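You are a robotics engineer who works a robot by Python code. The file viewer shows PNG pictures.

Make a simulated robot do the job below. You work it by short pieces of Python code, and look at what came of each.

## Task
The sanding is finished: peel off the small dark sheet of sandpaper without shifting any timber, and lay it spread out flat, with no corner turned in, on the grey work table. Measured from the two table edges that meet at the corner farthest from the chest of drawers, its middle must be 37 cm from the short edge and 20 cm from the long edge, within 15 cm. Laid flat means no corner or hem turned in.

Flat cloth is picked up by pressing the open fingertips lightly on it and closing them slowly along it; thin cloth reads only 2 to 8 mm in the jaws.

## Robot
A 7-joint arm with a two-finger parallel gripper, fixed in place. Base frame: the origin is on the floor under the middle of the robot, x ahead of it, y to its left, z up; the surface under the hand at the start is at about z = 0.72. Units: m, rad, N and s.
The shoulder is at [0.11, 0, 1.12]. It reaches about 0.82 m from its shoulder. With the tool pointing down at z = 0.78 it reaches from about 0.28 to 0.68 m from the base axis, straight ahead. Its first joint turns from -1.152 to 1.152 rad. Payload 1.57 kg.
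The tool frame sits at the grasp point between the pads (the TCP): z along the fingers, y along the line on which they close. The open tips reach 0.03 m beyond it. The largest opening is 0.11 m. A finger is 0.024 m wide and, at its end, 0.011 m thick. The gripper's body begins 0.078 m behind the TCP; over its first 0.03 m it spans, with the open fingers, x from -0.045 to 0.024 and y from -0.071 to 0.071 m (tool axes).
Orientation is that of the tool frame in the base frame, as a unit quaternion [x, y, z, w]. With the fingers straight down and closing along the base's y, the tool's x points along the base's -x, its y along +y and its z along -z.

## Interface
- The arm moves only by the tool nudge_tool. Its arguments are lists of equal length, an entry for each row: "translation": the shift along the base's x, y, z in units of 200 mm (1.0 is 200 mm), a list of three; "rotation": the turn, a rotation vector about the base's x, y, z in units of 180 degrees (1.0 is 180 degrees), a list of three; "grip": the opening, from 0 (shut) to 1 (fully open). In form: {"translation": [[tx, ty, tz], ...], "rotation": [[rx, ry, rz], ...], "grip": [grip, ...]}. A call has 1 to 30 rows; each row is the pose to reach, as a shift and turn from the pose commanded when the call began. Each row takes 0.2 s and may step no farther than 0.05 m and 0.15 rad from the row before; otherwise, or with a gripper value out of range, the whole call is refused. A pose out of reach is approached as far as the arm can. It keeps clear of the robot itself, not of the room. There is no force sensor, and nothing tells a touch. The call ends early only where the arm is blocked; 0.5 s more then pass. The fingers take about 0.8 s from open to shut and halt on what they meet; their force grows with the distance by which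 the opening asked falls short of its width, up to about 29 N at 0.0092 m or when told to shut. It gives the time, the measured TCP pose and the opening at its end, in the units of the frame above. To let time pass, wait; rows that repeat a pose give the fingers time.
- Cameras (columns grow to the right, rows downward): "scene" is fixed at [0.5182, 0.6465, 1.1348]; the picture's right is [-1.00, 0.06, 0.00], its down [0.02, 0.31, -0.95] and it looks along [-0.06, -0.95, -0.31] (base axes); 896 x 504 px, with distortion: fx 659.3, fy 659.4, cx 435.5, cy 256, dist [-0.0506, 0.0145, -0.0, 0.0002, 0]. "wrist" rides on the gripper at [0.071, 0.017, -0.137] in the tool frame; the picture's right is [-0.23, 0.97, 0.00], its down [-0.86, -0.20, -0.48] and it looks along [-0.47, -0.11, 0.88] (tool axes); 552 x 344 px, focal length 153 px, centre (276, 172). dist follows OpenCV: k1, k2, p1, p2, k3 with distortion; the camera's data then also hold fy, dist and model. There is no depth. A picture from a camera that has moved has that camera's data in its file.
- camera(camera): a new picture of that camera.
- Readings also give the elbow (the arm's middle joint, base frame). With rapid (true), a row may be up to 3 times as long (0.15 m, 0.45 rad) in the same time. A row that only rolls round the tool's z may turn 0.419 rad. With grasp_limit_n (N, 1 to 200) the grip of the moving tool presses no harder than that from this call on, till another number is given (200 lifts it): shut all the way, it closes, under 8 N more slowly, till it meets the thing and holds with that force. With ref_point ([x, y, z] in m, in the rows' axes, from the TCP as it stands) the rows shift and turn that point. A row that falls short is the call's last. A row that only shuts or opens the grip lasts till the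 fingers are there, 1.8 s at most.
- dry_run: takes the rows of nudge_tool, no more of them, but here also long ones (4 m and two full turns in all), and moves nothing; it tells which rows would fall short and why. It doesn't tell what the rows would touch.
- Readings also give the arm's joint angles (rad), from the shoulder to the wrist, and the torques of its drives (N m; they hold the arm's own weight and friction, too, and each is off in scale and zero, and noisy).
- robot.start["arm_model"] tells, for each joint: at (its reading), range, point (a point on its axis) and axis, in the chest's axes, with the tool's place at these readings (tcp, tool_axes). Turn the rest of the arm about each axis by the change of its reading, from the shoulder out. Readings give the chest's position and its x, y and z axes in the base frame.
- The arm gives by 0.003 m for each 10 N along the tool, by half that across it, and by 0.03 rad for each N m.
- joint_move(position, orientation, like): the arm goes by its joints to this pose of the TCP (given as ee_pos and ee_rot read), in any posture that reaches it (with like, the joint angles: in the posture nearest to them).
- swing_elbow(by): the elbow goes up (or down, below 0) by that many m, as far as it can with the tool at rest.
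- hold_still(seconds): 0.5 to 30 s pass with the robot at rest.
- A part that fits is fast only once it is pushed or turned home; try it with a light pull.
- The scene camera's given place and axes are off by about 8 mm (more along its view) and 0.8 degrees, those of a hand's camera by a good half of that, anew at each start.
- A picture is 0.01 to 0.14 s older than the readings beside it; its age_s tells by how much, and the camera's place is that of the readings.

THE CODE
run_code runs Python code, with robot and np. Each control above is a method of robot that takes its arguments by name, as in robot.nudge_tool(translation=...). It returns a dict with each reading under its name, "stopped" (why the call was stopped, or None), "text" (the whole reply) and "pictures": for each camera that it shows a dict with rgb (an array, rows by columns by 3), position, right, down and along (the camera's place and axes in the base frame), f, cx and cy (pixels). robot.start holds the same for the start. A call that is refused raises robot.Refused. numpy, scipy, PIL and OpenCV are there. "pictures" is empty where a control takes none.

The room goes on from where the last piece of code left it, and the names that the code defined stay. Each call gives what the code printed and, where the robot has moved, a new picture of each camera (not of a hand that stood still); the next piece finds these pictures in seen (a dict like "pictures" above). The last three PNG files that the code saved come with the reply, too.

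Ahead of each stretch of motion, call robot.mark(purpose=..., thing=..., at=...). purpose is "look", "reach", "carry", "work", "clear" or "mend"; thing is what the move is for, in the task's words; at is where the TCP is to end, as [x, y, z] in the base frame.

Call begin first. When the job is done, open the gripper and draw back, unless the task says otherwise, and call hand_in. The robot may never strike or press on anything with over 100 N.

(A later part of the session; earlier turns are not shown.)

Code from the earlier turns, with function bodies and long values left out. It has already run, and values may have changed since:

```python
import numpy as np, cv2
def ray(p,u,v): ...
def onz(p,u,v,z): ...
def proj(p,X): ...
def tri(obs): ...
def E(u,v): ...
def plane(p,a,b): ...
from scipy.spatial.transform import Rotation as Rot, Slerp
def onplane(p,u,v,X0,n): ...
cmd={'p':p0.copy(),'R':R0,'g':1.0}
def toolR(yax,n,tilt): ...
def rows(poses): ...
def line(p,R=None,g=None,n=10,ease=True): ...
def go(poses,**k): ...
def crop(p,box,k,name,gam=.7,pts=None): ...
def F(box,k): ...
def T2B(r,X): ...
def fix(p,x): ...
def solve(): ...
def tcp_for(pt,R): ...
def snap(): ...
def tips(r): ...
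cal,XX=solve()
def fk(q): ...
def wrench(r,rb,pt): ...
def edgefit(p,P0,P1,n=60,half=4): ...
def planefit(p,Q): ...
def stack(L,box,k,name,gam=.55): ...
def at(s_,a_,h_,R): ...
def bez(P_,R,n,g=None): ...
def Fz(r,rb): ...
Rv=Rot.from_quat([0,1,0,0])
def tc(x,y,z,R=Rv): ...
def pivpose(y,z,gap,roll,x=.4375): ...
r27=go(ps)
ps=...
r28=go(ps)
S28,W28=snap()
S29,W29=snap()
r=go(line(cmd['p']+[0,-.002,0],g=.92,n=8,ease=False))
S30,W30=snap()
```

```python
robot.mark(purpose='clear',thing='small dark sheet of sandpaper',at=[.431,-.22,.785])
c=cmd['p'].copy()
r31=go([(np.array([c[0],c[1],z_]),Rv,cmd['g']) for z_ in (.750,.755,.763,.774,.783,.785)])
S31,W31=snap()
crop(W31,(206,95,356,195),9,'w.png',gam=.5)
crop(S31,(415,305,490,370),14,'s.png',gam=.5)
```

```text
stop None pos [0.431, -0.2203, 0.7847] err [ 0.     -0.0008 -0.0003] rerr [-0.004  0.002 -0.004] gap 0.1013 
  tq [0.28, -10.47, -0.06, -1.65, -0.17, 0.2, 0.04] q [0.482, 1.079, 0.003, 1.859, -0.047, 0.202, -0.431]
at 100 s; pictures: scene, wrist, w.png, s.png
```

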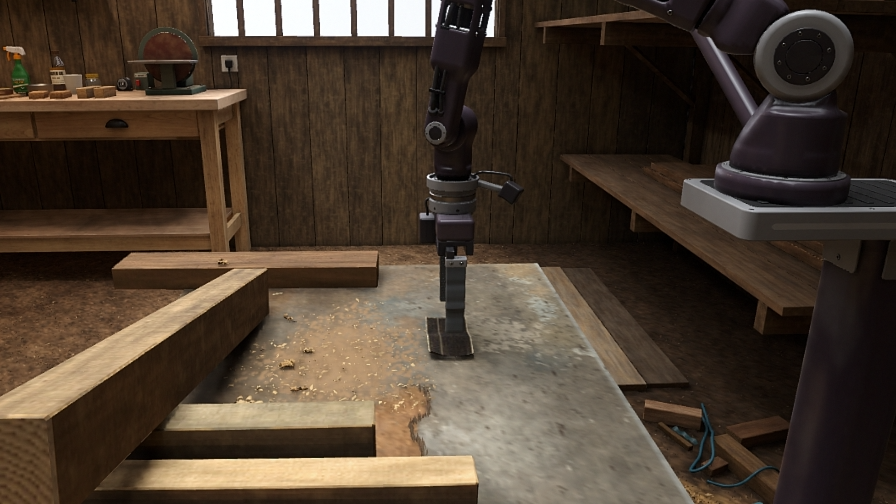

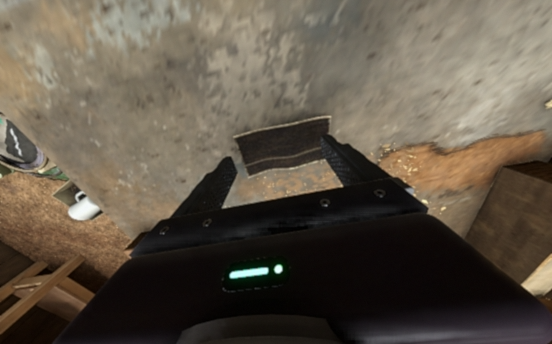

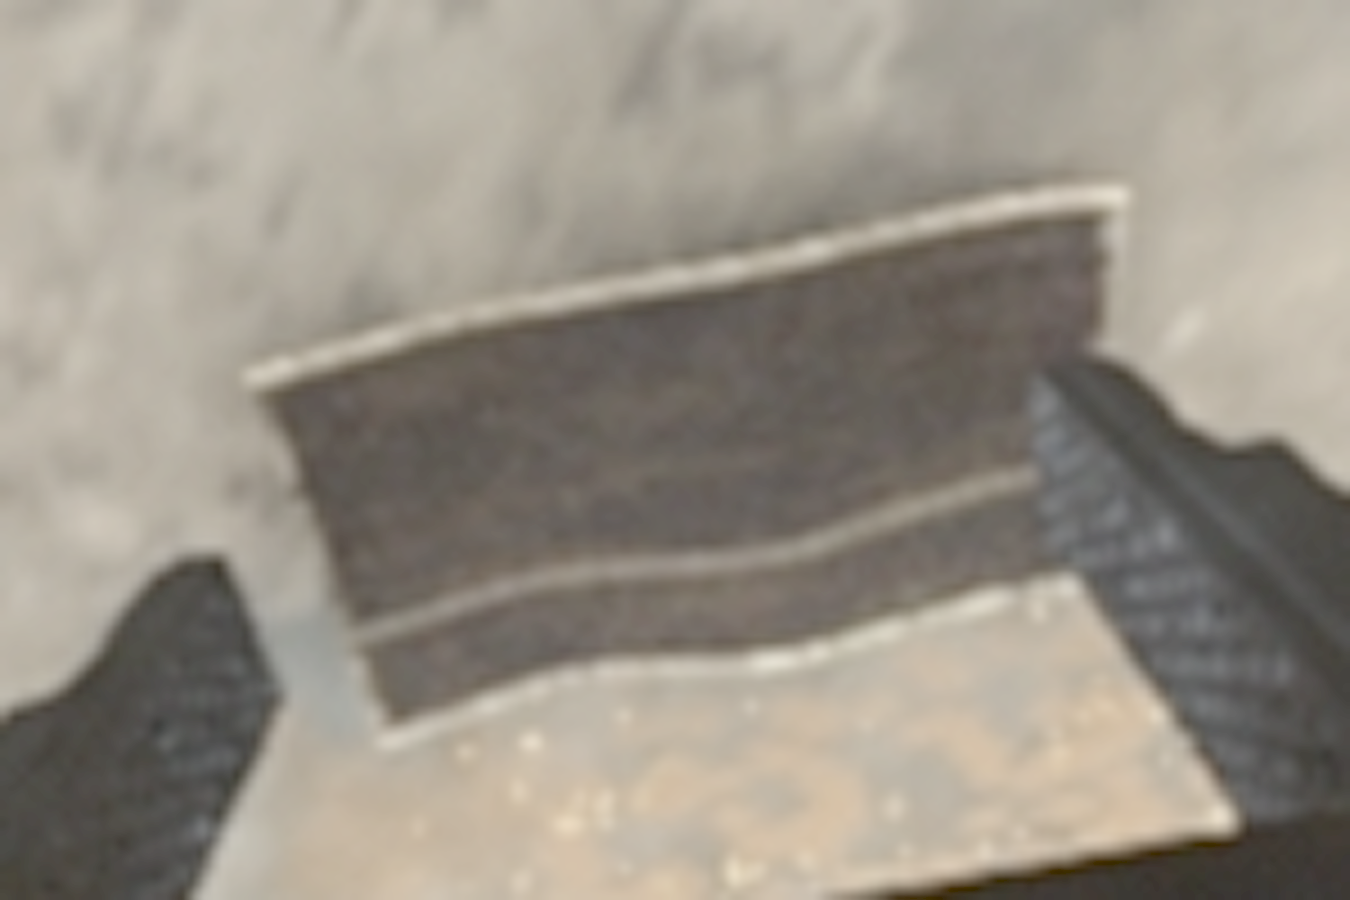

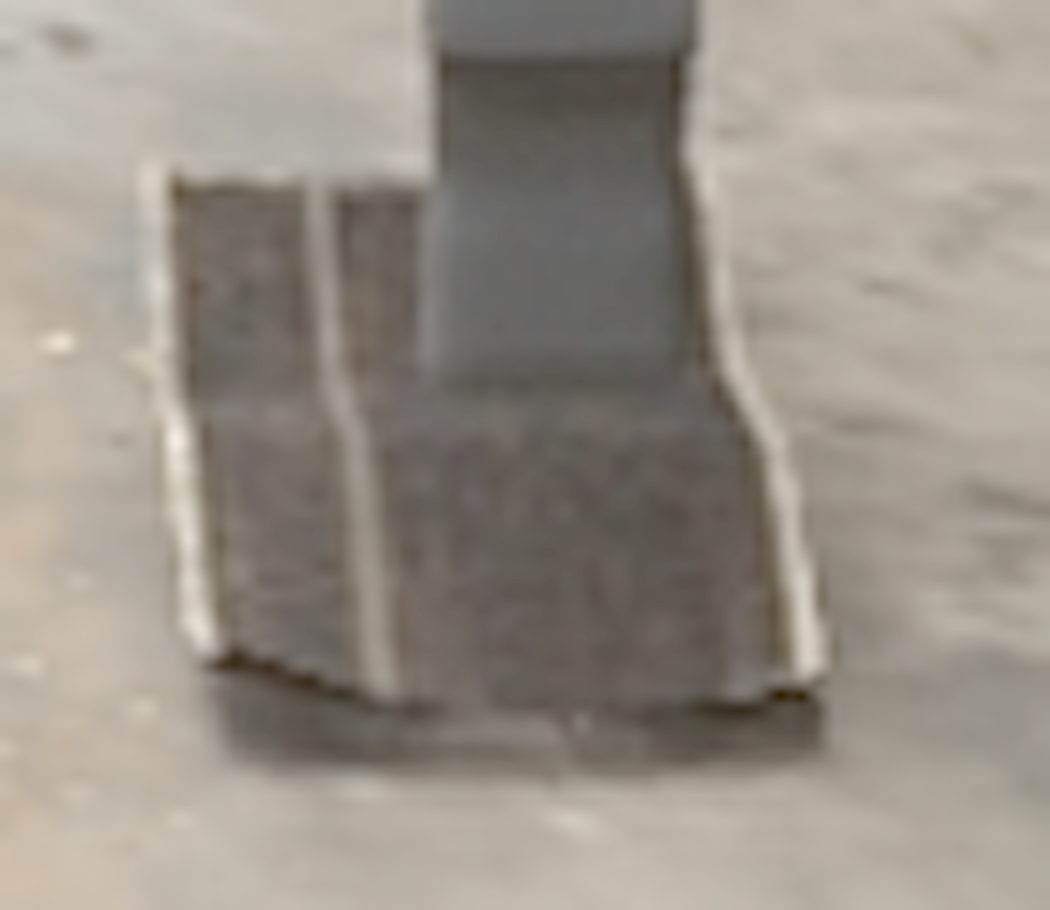

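```python
W31c=fix(W31,cal[6:12]);S31c=fix(S31,cal[:6]);h8=F((206,95),9);h9=F((415,305),14)
for n,s_,w_ in [('-y near',(700,160),(245,378)),('-y far',(142,165),(385,750)),('+y near',(826,680),(1132,188)),('-y line',(315,180),(355,642))]:
    print(n,tri([(S31c,*h9(*s_)),(W31c,*h8(*w_))]))
print('+y far',[onplane(S31c,*h9(195,655),np.array([0,y_,0]),np.array([0,1.,0])) for y_ in(-.152,-.156,-.16)], 'shadow',onz(S31c,*h9(240,765),.72),onz(S31c,*h9(820,750),.72))
for nm,A_,B_,L in [('near',(.398,-.269),(.405,-.148),[(245,378),(430,320),(600,283),(760,255),(900,220),(1040,192),(1132,188)]),('far',(.461,-.272),(.467,-.152),[(385,750),(480,712),(580,673),(680,668),(780,663),(900,628),(1020,592),(1075,580)])]:
    dv=np.array([B_[1]-A_[1],A_[0]-B_[0],0])
    print(nm,[onplane(W31c,*h8(*w_),np.array([*A_,0]),dv)[1:] for w_ in L])
```

```text
-y near (array([ 0.4051, -0.2699,  0.7317]), [0.0003, 0.0003])
-y far (array([ 0.4657, -0.2697,  0.7324]), [0.0005, 0.0005])
+y near (array([ 0.4068, -0.1499,  0.7289]), [0.001, 0.001])
-y line (array([ 0.4471, -0.2686,  0.7308]), [0.0003, 0.0003])
+y far [array([ 0.4666, -0.152 ,  0.7319]), array([ 0.4664, -0.156 ,  0.7299]), array([ 0.4662, -0.16  ,  0.728 ])] shadow [ 0.4623 -0.1521  0.72  ] [ 0.4059 -0.1522  0.72  ]
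near [array([-0.2589,  0.762 ]), array([-0.2392,  0.7484]), array([-0.2183,  0.7444]), array([-0.1986,  0.7445]), array([-0.1808,  0.7385]), array([-0.1632,  0.7366]), array([-0.1542,  0.7438])]
far [array([-0.2669,  0.7396]), array([-0.2531,  0.7322]), array([-0.2378,  0.7243]), array([-0.2218,  0.7279]), array([-0.2065,  0.7314]), array([-0.1876,  0.726 ]), array([-0.1682,  0.7201]), array([-0.1594,  0.719 ])]
at 100 s; pictures: none, as the robot has not moved
```

```python
robot.mark(purpose='work',thing='small dark sheet of sandpaper',at=[.451,-.208,.751])
ps=[(tc(.435,-.217,.753),Rv,.65),(tc(.441,-.214,.750),Rv,.38),(tc(.447,-.211,.746),Rv,.1),(tc(.450,-.209,.742),Rv,0.),(tc(.451,-.208,.739),Rv,0.),(tc(.451,-.208,.736),Rv,0.)]+[(tc(.451,-.208,z_),Rv,0.) for z_ in (.732,.727,.723,.719,.716)]
r=go(ps);print(Fz(r,r27),tips(r)[:4,2])
S32,W32=snap()
r=go(line(cmd['p']+[0,.002,-.0003],g=.72,n=16,ease=False));print(Fz(r,r27),tips(r)[:4,2])
S33,W33=snap()
stack([W32,W33],(186,95,376,205),6,'w.png',gam=.5)
stack([S32,S33],(405,305,500,370),9,'s.png',gam=.5)
```

```text
stop None pos [0.4523, -0.209, 0.7504] err [ 0.0013 -0.001   0.0044] rerr [-0.002 -0.002  0.   ] gap 0.0002 
  tq [0.69, -5.38, 0.37, -1.65, -0.15, -0.33, 0.02] q [0.436, 1.185, 0.007, 1.759, -0.042, 0.195, -0.391]
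[-1.2153  1.7005 15.916 ] [0.7204 0.7204 0.7204 0.7204]
stop None pos [0.4527, -0.209, 0.7505] err [ 0.0017 -0.003   0.0048] rerr [ 0.    -0.006 -0.004] gap 0.0769 
  tq [-1.5, -3.5, 1.51, 0.05, 0.26, 0.15, 0.1] q [0.44, 1.185, 0.01, 1.761, -0.042, 0.192, -0.391]
[-0.6953 -2.5389 18.4315] [0.7204 0.7204 0.7204 0.7204]
at 106 s; pictures: scene, wrist, w.png, s.png
```

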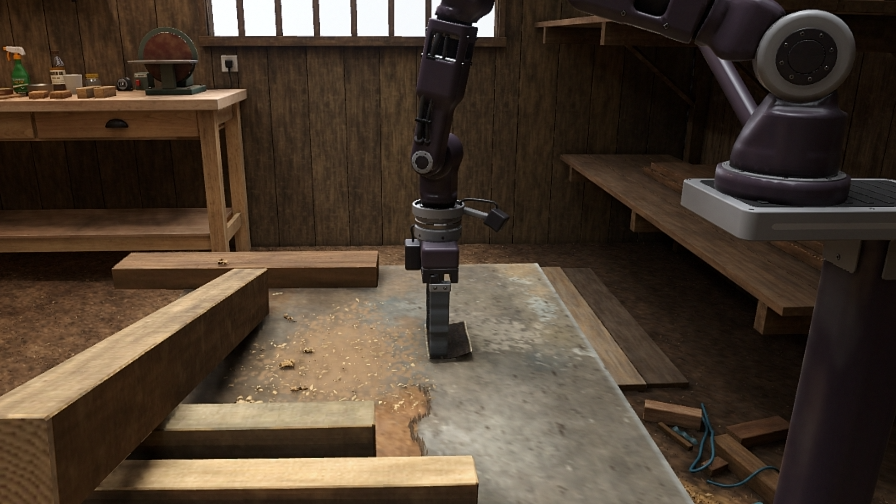

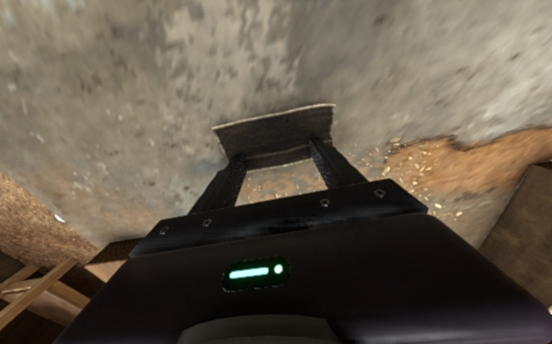

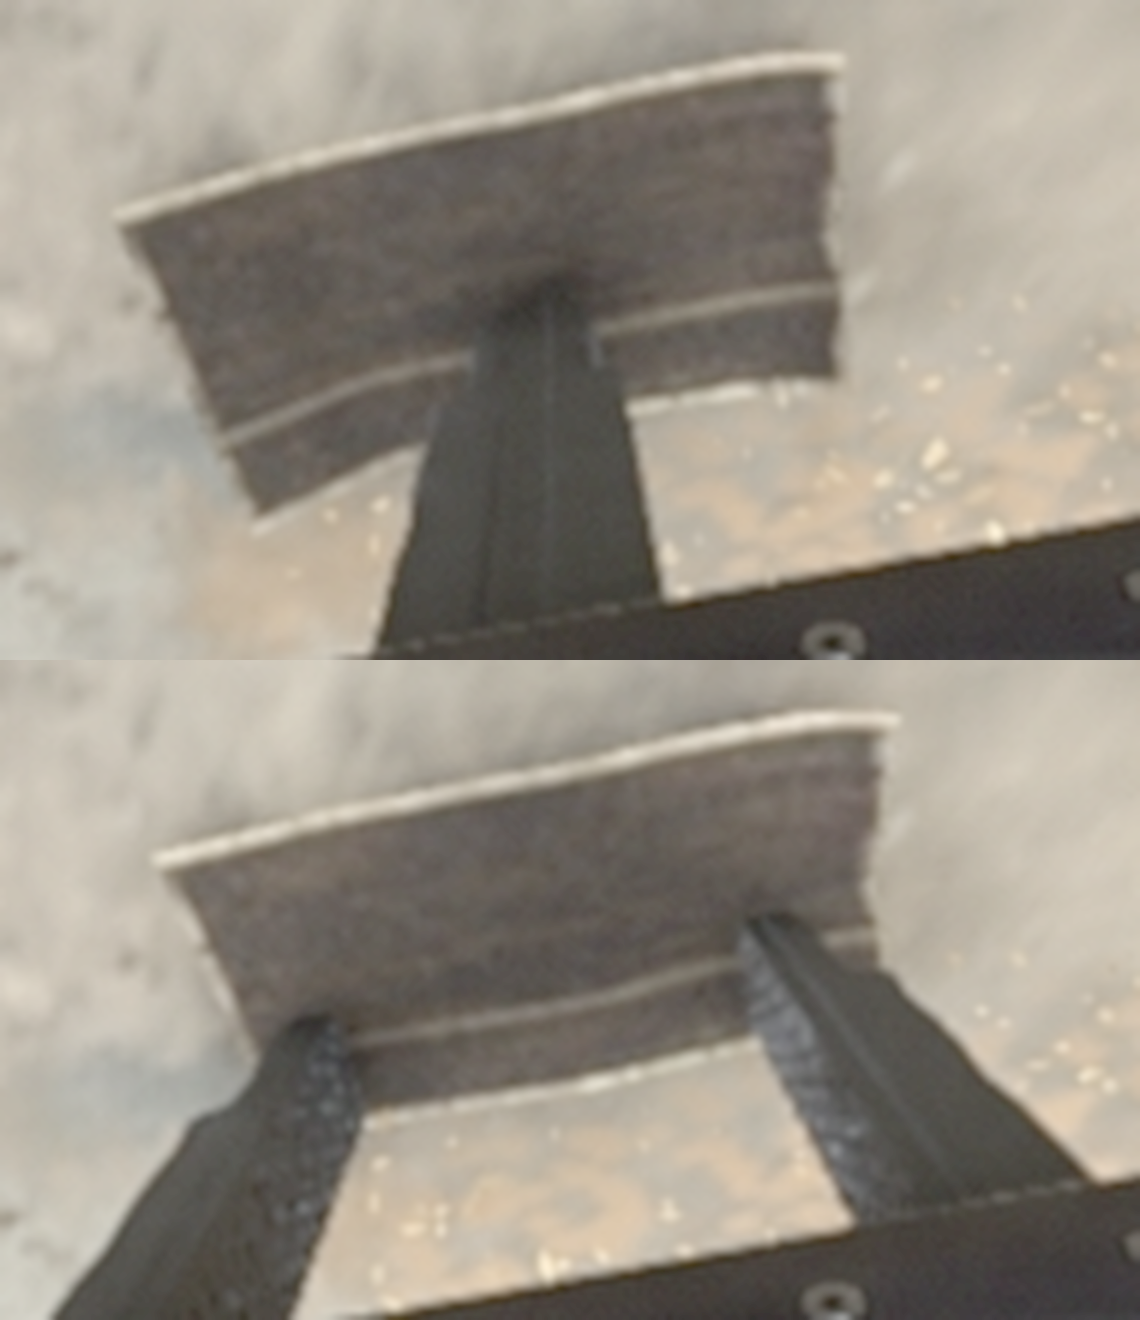

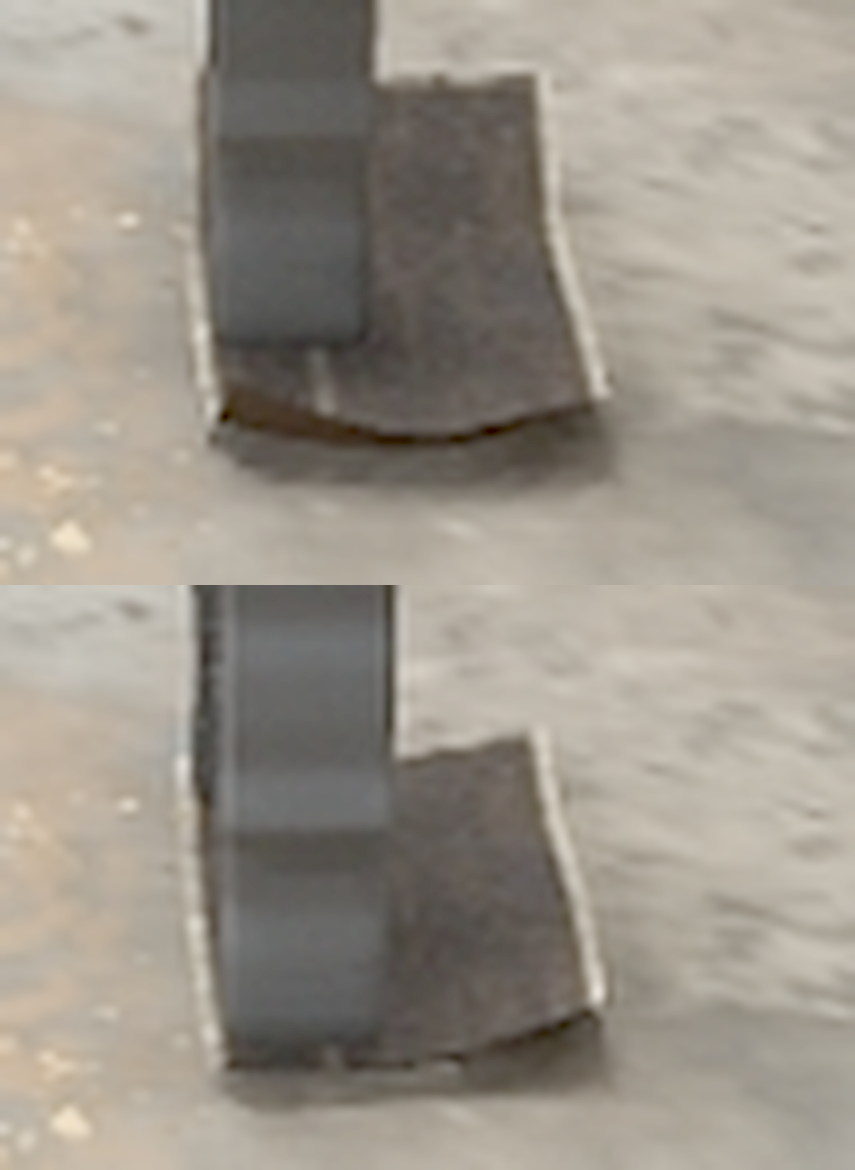

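```python
Rb=Rot.from_rotvec([.013,0,0])*Rv
c=cmd['p'].copy()
ps=[(c+[0,.0005,0],Rb,.72)]+[(c+[0,.0005+.0115*i/6,0],Rb,.72+.21*i/6) for i in range(1,7)]
r=go(ps);print(Fz(r,r27),tips(r)[:4,2])
S34,W34=snap()
c=cmd['p'].copy()
robot.mark(purpose='clear',thing='small dark sheet of sandpaper',at=[float(c[0]),float(c[1]),.785])
r35=go([(np.array([c[0],c[1],z_]),Rv,cmd['g']) for z_ in (.750,.755,.763,.774,.783,.785)])
S35,W35=snap()
stack([W34,W35],(186,85,376,195),6,'w.png',gam=.5)
stack([S34,S35],(405,305,500,370),10,'s.png',gam=.5)
```

```text
stop None pos [0.4521, -0.1975, 0.7518] err [ 0.0011 -0.0035  0.0061] rerr [-0.011  0.002  0.   ] gap 0.0997 
  tq [-1.44, -3.5, 2.95, 0.35, 0.35, 0.43, 0.07] q [0.412, 1.182, 0.009, 1.777, -0.031, 0.187, -0.377]
[-0.283  -4.6171 17.72  ] [0.7219 0.7219 0.7217 0.7217]
stop None pos [0.452, -0.1956, 0.784] err [ 0.001  -0.0016 -0.001 ] rerr [-0.004  0.002  0.   ] gap 0.1026 
  tq [0.43, -10.0, -0.11, -1.96, -0.18, 0.21, 0.04] q [0.398, 1.086, 0.0, 1.838, -0.023, 0.216, -0.375]
at 110 s; pictures: scene, wrist, w.png, s.png
```

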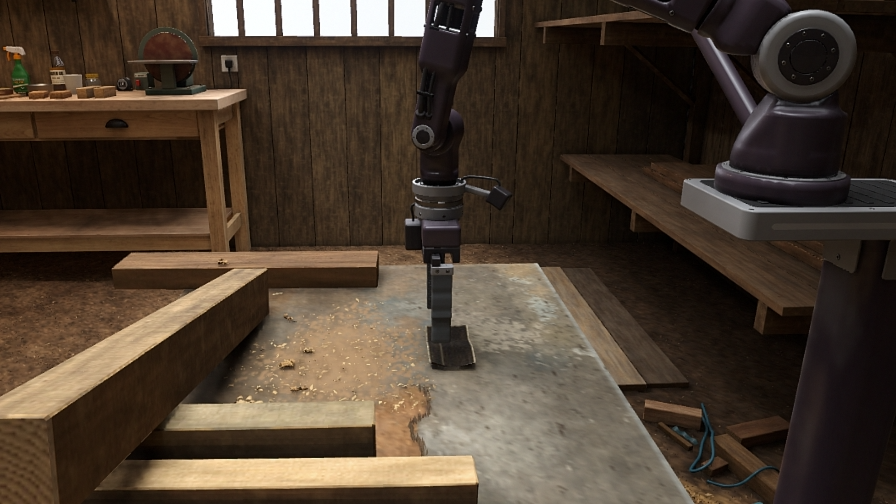

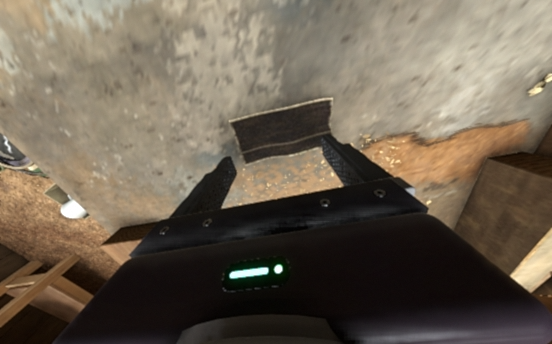

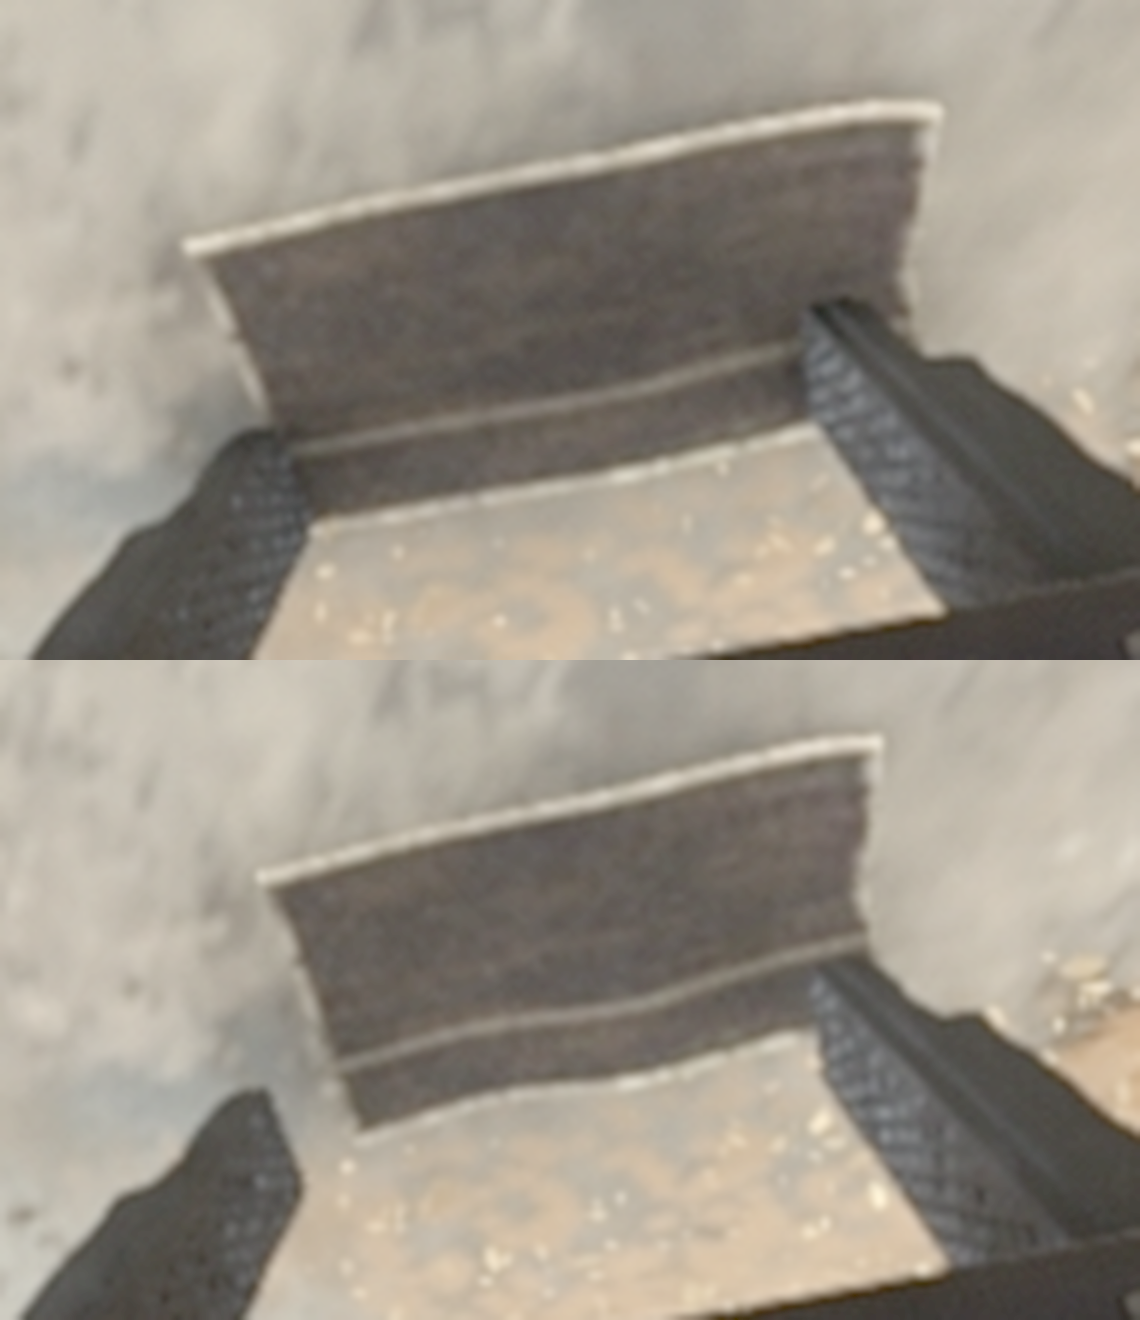

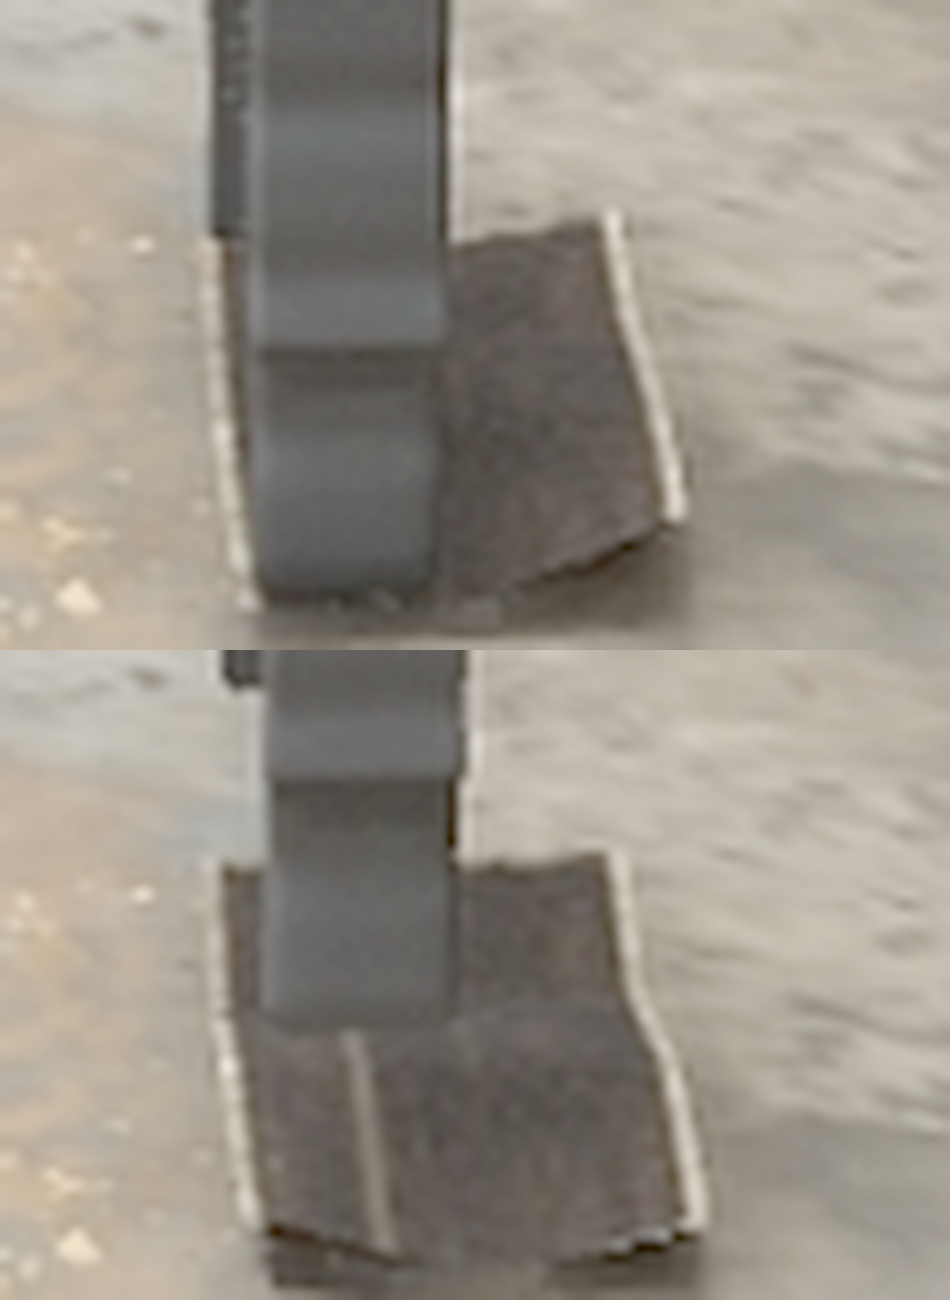

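```python
W35c=fix(W35,cal[6:12]);S35c=fix(S35,cal[:6])
crop(W35,(216,85,346,175),11,'w.png',gam=.5)
crop(S35,(418,318,488,378),18,'s.png',gam=.5)
k1=F((186,85),6);k2=F((405,305),10)
for n,s_,w_ in [('-y near',(622,848-650),(258,878-660)),('-y far',(208,855-650),(358,1142-660)),('+y near',(708,1228-650),(884,738-660)),('+y line',(390,1252-650),(866,942-660))]:
    print(n,tri([(S35c,*k2(*s_)),(W35c,*k1(*w_))]))
```

```text
-y near (array([ 0.4057, -0.2396,  0.7314]), [0.0004, 0.0004])
-y far (array([ 0.4658, -0.2395,  0.7312]), [0.0009, 0.0009])
+y near (array([ 0.4079, -0.12  ,  0.7302]), [0.001, 0.001])
+y line (array([ 0.4476, -0.1244,  0.7252]), [0.0007, 0.0007])
at 110 s; pictures: w.png, s.png
```

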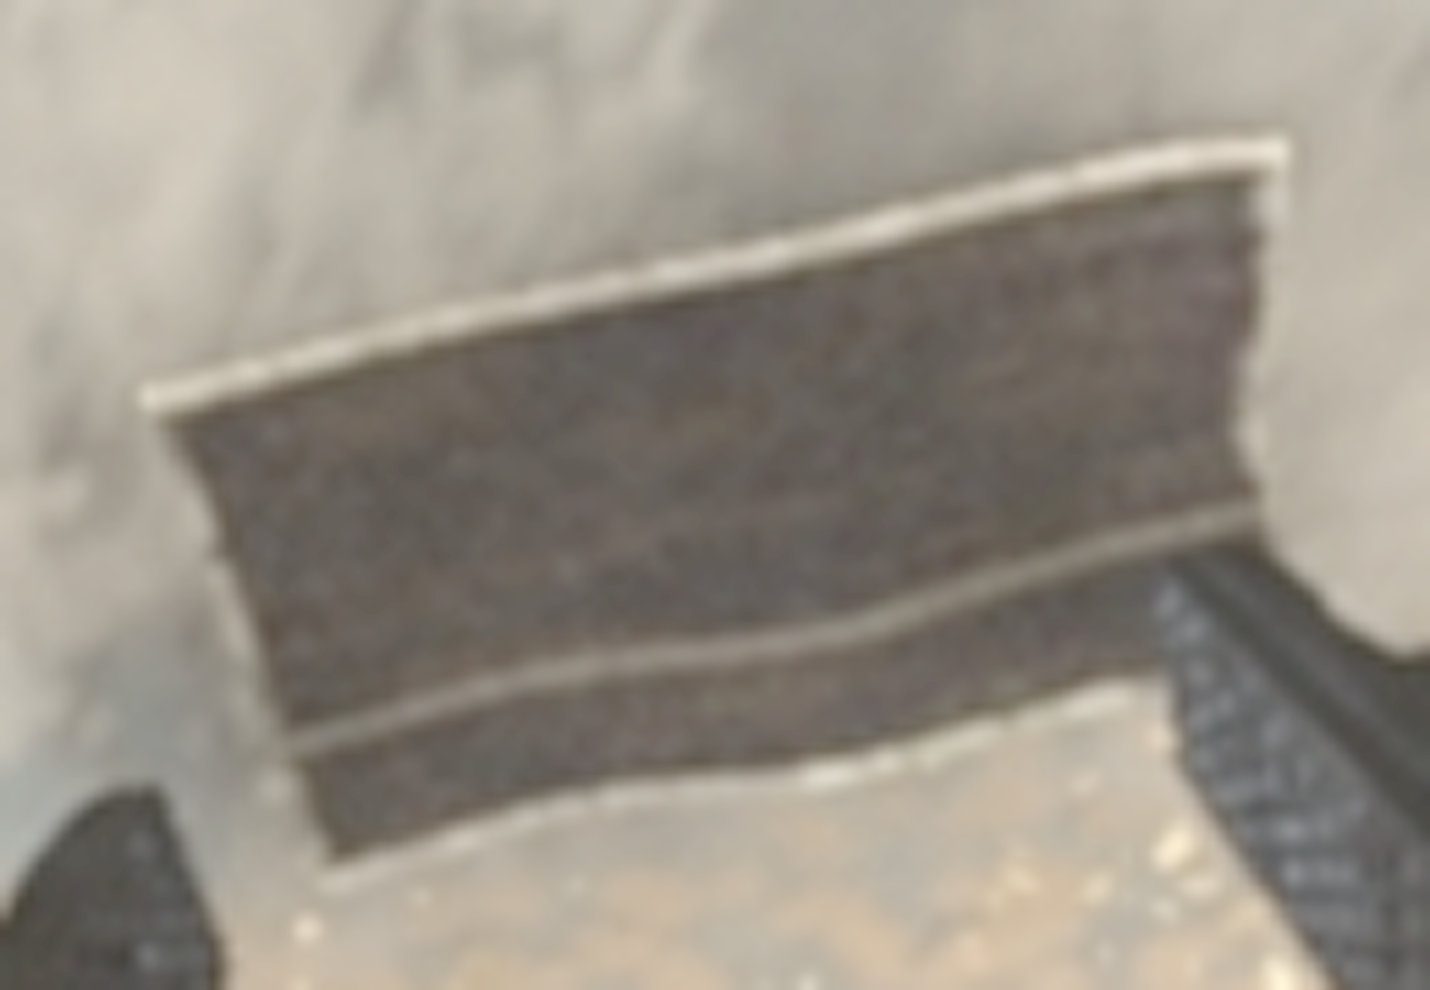

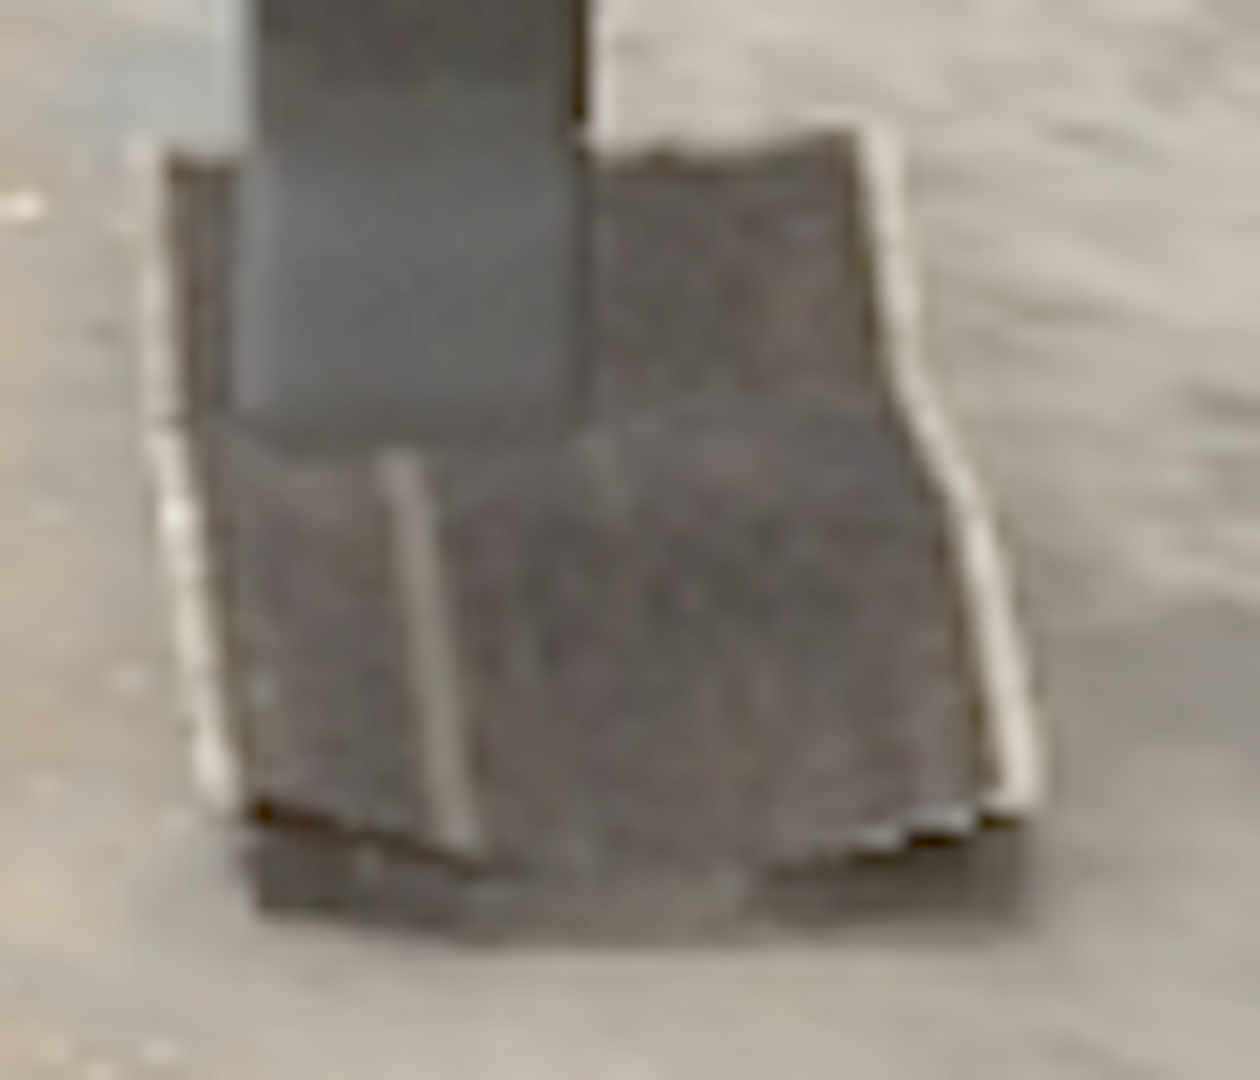

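```python
Ry=Rot.from_rotvec([0,0,np.pi/2])*Rv
tgt=tc(.4355,-.130,.742,Ry)
robot.mark(purpose='work',thing='small dark sheet of sandpaper',at=[.4355,-.130,.751])
n=13;ps=[];rv=(Ry*cmd['R'].inv()).as_rotvec()
w_=np.array([.4,.8]+[1]*(n-4)+[.8,.4]);cs_=np.cumsum(w_)/w_.sum()
for s_ in cs_:
    p_=cmd['p']+(tgt-cmd['p'])*s_;p_[2]=cmd['p'][2]+(tgt[2]-cmd['p'][2])*s_**2
    ps.append((p_,Rot.from_rotvec(rv*s_)*cmd['R'],cmd['g']+(.29-cmd['g'])*min(1,s_*1.2)))
ps+=[(tc(.4355,-.130,z_,Ry),Ry,.29) for z_ in (.737,.732,.727,.723,.719,.716)]
dr=robot.dry_run(**rows(ps))['text'];print(dr)
if 'every row' in dr:
    r36=go(ps);print(Fz(r36,r35),tips(r36))
    S36,W36=snap()
    crop(W36,(196,45,376,205),7,'w.png',gam=.5)
    crop(S36,(413,318,493,383),15,'s.png',gam=.5)
```

```text
every row is in reach
stop None pos [0.4355, -0.1306, 0.7506] err [ 0.     -0.0006  0.0046] rerr [ 0.0014 -0.0014  0.    ] gap 0.0317 
  tq [0.16, -4.18, 0.01, -1.09, -0.07, -0.05, 0.07] q [0.213, 1.152, -0.086, 2.093, -0.656, -0.127, -1.166]
[-0.3156  0.7075 16.8027] [[ 0.4197 -0.1421  0.7206]
 [ 0.4087 -0.1421  0.7205]
 [ 0.4514 -0.1421  0.7206]
 [ 0.4624 -0.1421  0.7206]
 [ 0.4197 -0.1191  0.7206]
 [ 0.4087 -0.1191  0.7206]
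 [ 0.4514 -0.1191  0.7206]
 [ 0.4624 -0.1191  0.7207]]
at 114 s; pictures: scene, wrist, w.png, s.png
```

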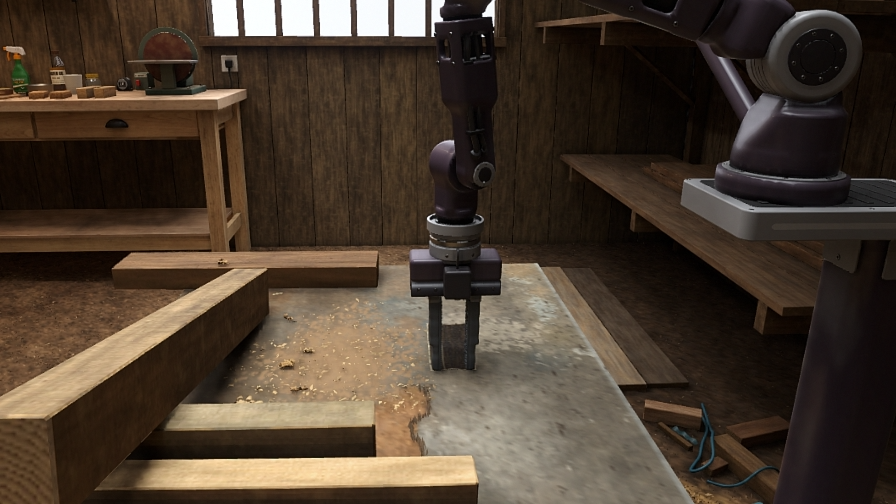

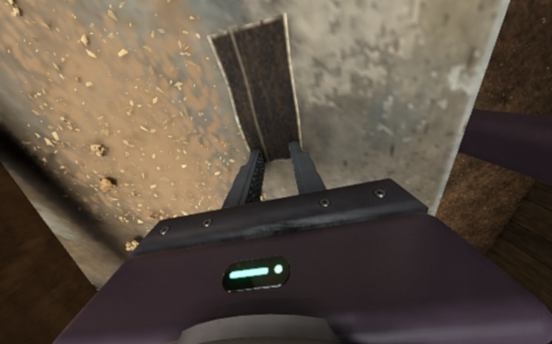

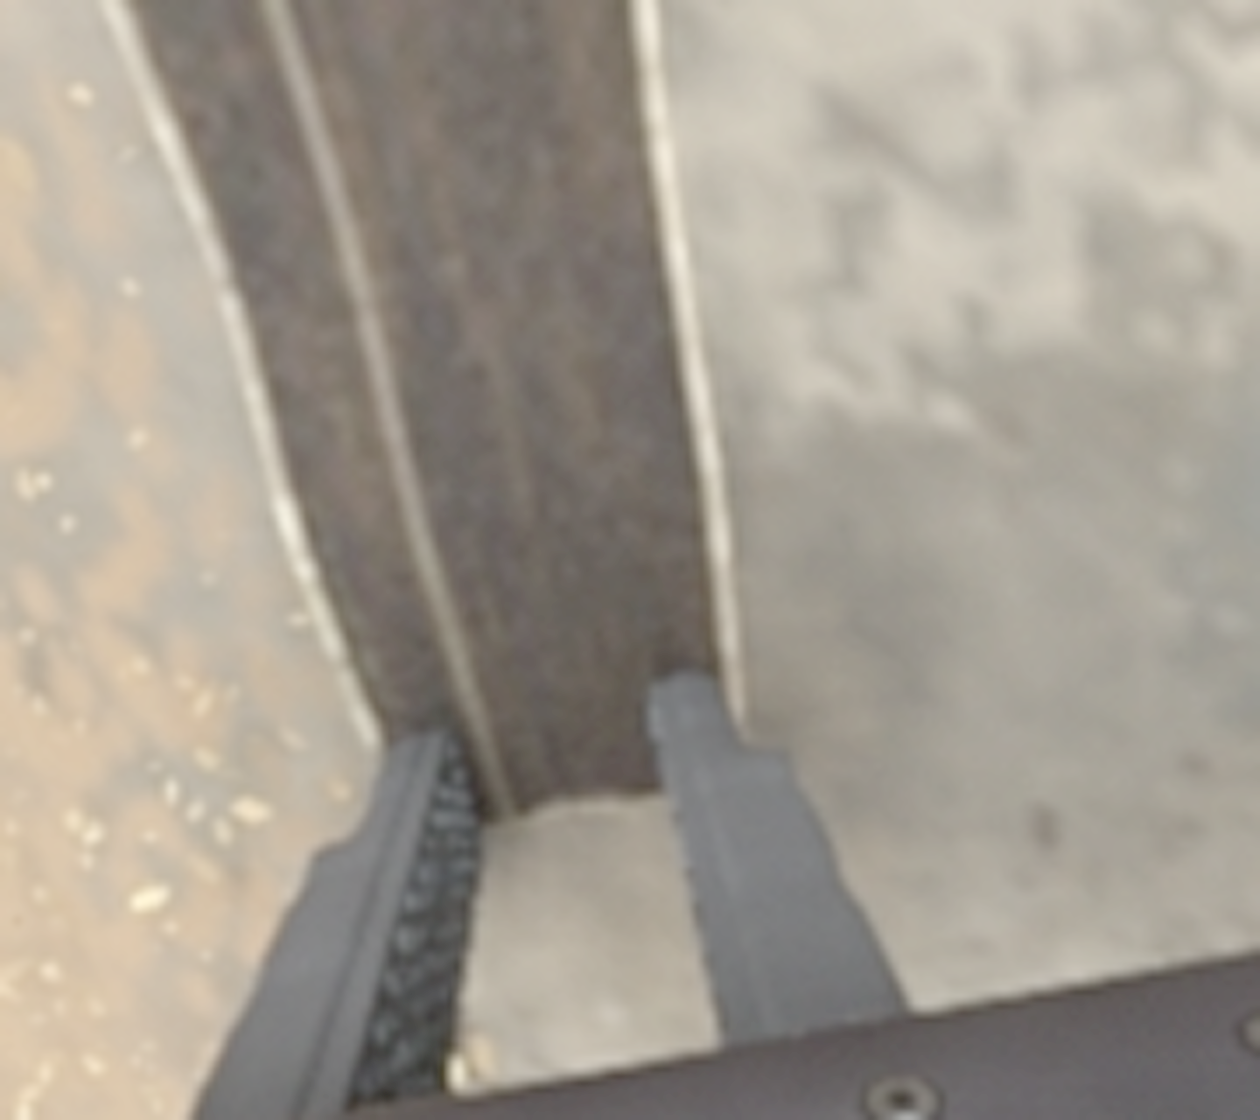

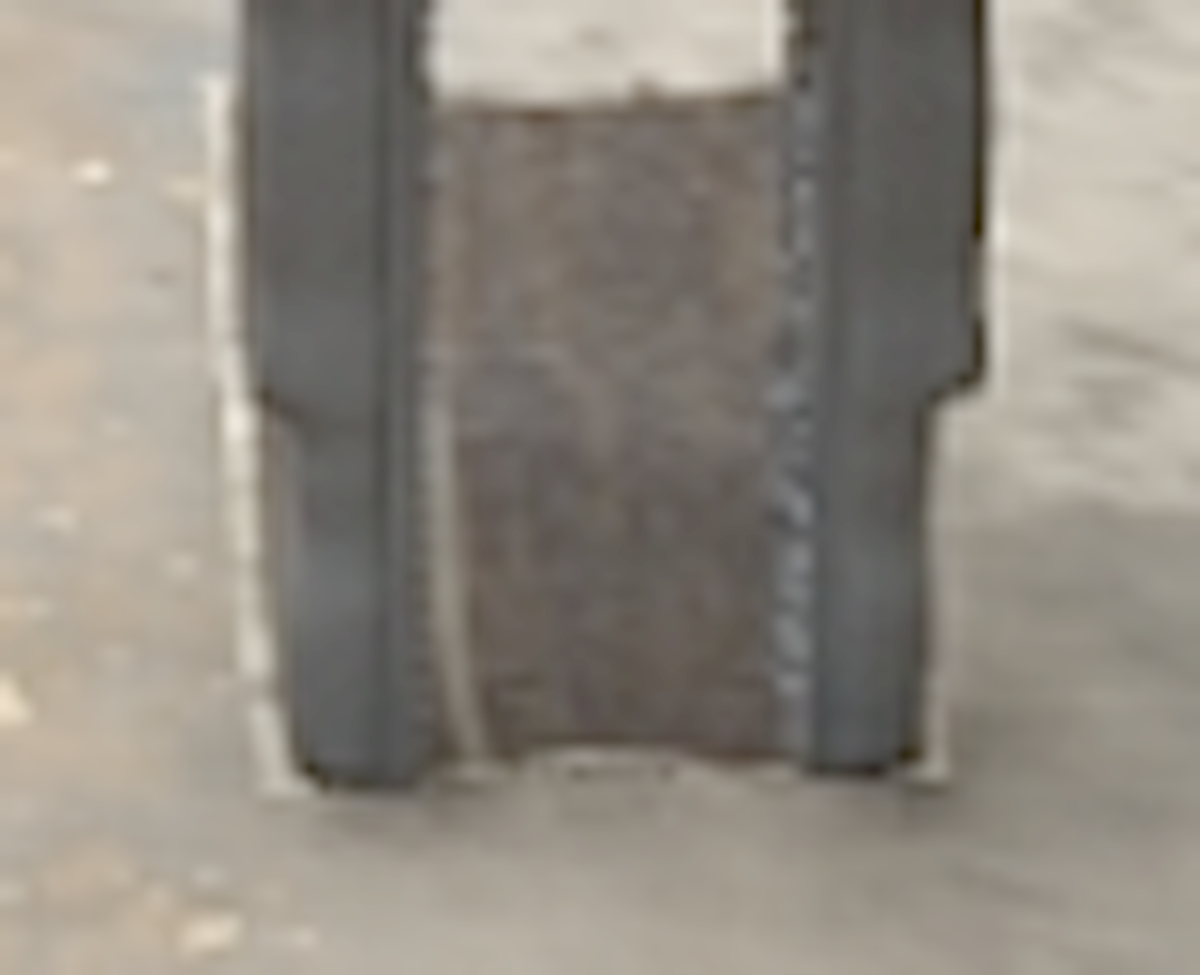

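```python
robot.mark(purpose='reach',thing='small dark sheet of sandpaper',at=[.4355,-.212,.751])
ps=[(tc(.4355,y_,z_,Ry),Ry,.29) for y_,z_ in [(-.130,.721),(-.130,.728),(-.132,.738),(-.142,.745),(-.16,.748),(-.18,.748),(-.198,.747),(-.208,.745),(-.212,.743)]]
r37=go(ps)
S37,W37=snap()
crop(W37,(216,95,336,205),10,'w.png',gam=.5)
crop(S37,(413,313,493,383),15,'s.png',gam=.5)
```

```text
stop None pos [0.4355, -0.211, 0.7731] err [0.     0.001  0.0001] rerr [ 0.0028 -0.      0.    ] gap 0.0316 
  tq [-0.46, -10.56, 0.08, -1.28, 0.03, 0.06, 0.06] q [0.56, 1.094, 0.086, 1.984, -0.84, 0.099, -1.255]
at 116 s; pictures: scene, wrist, w.png, s.png
```

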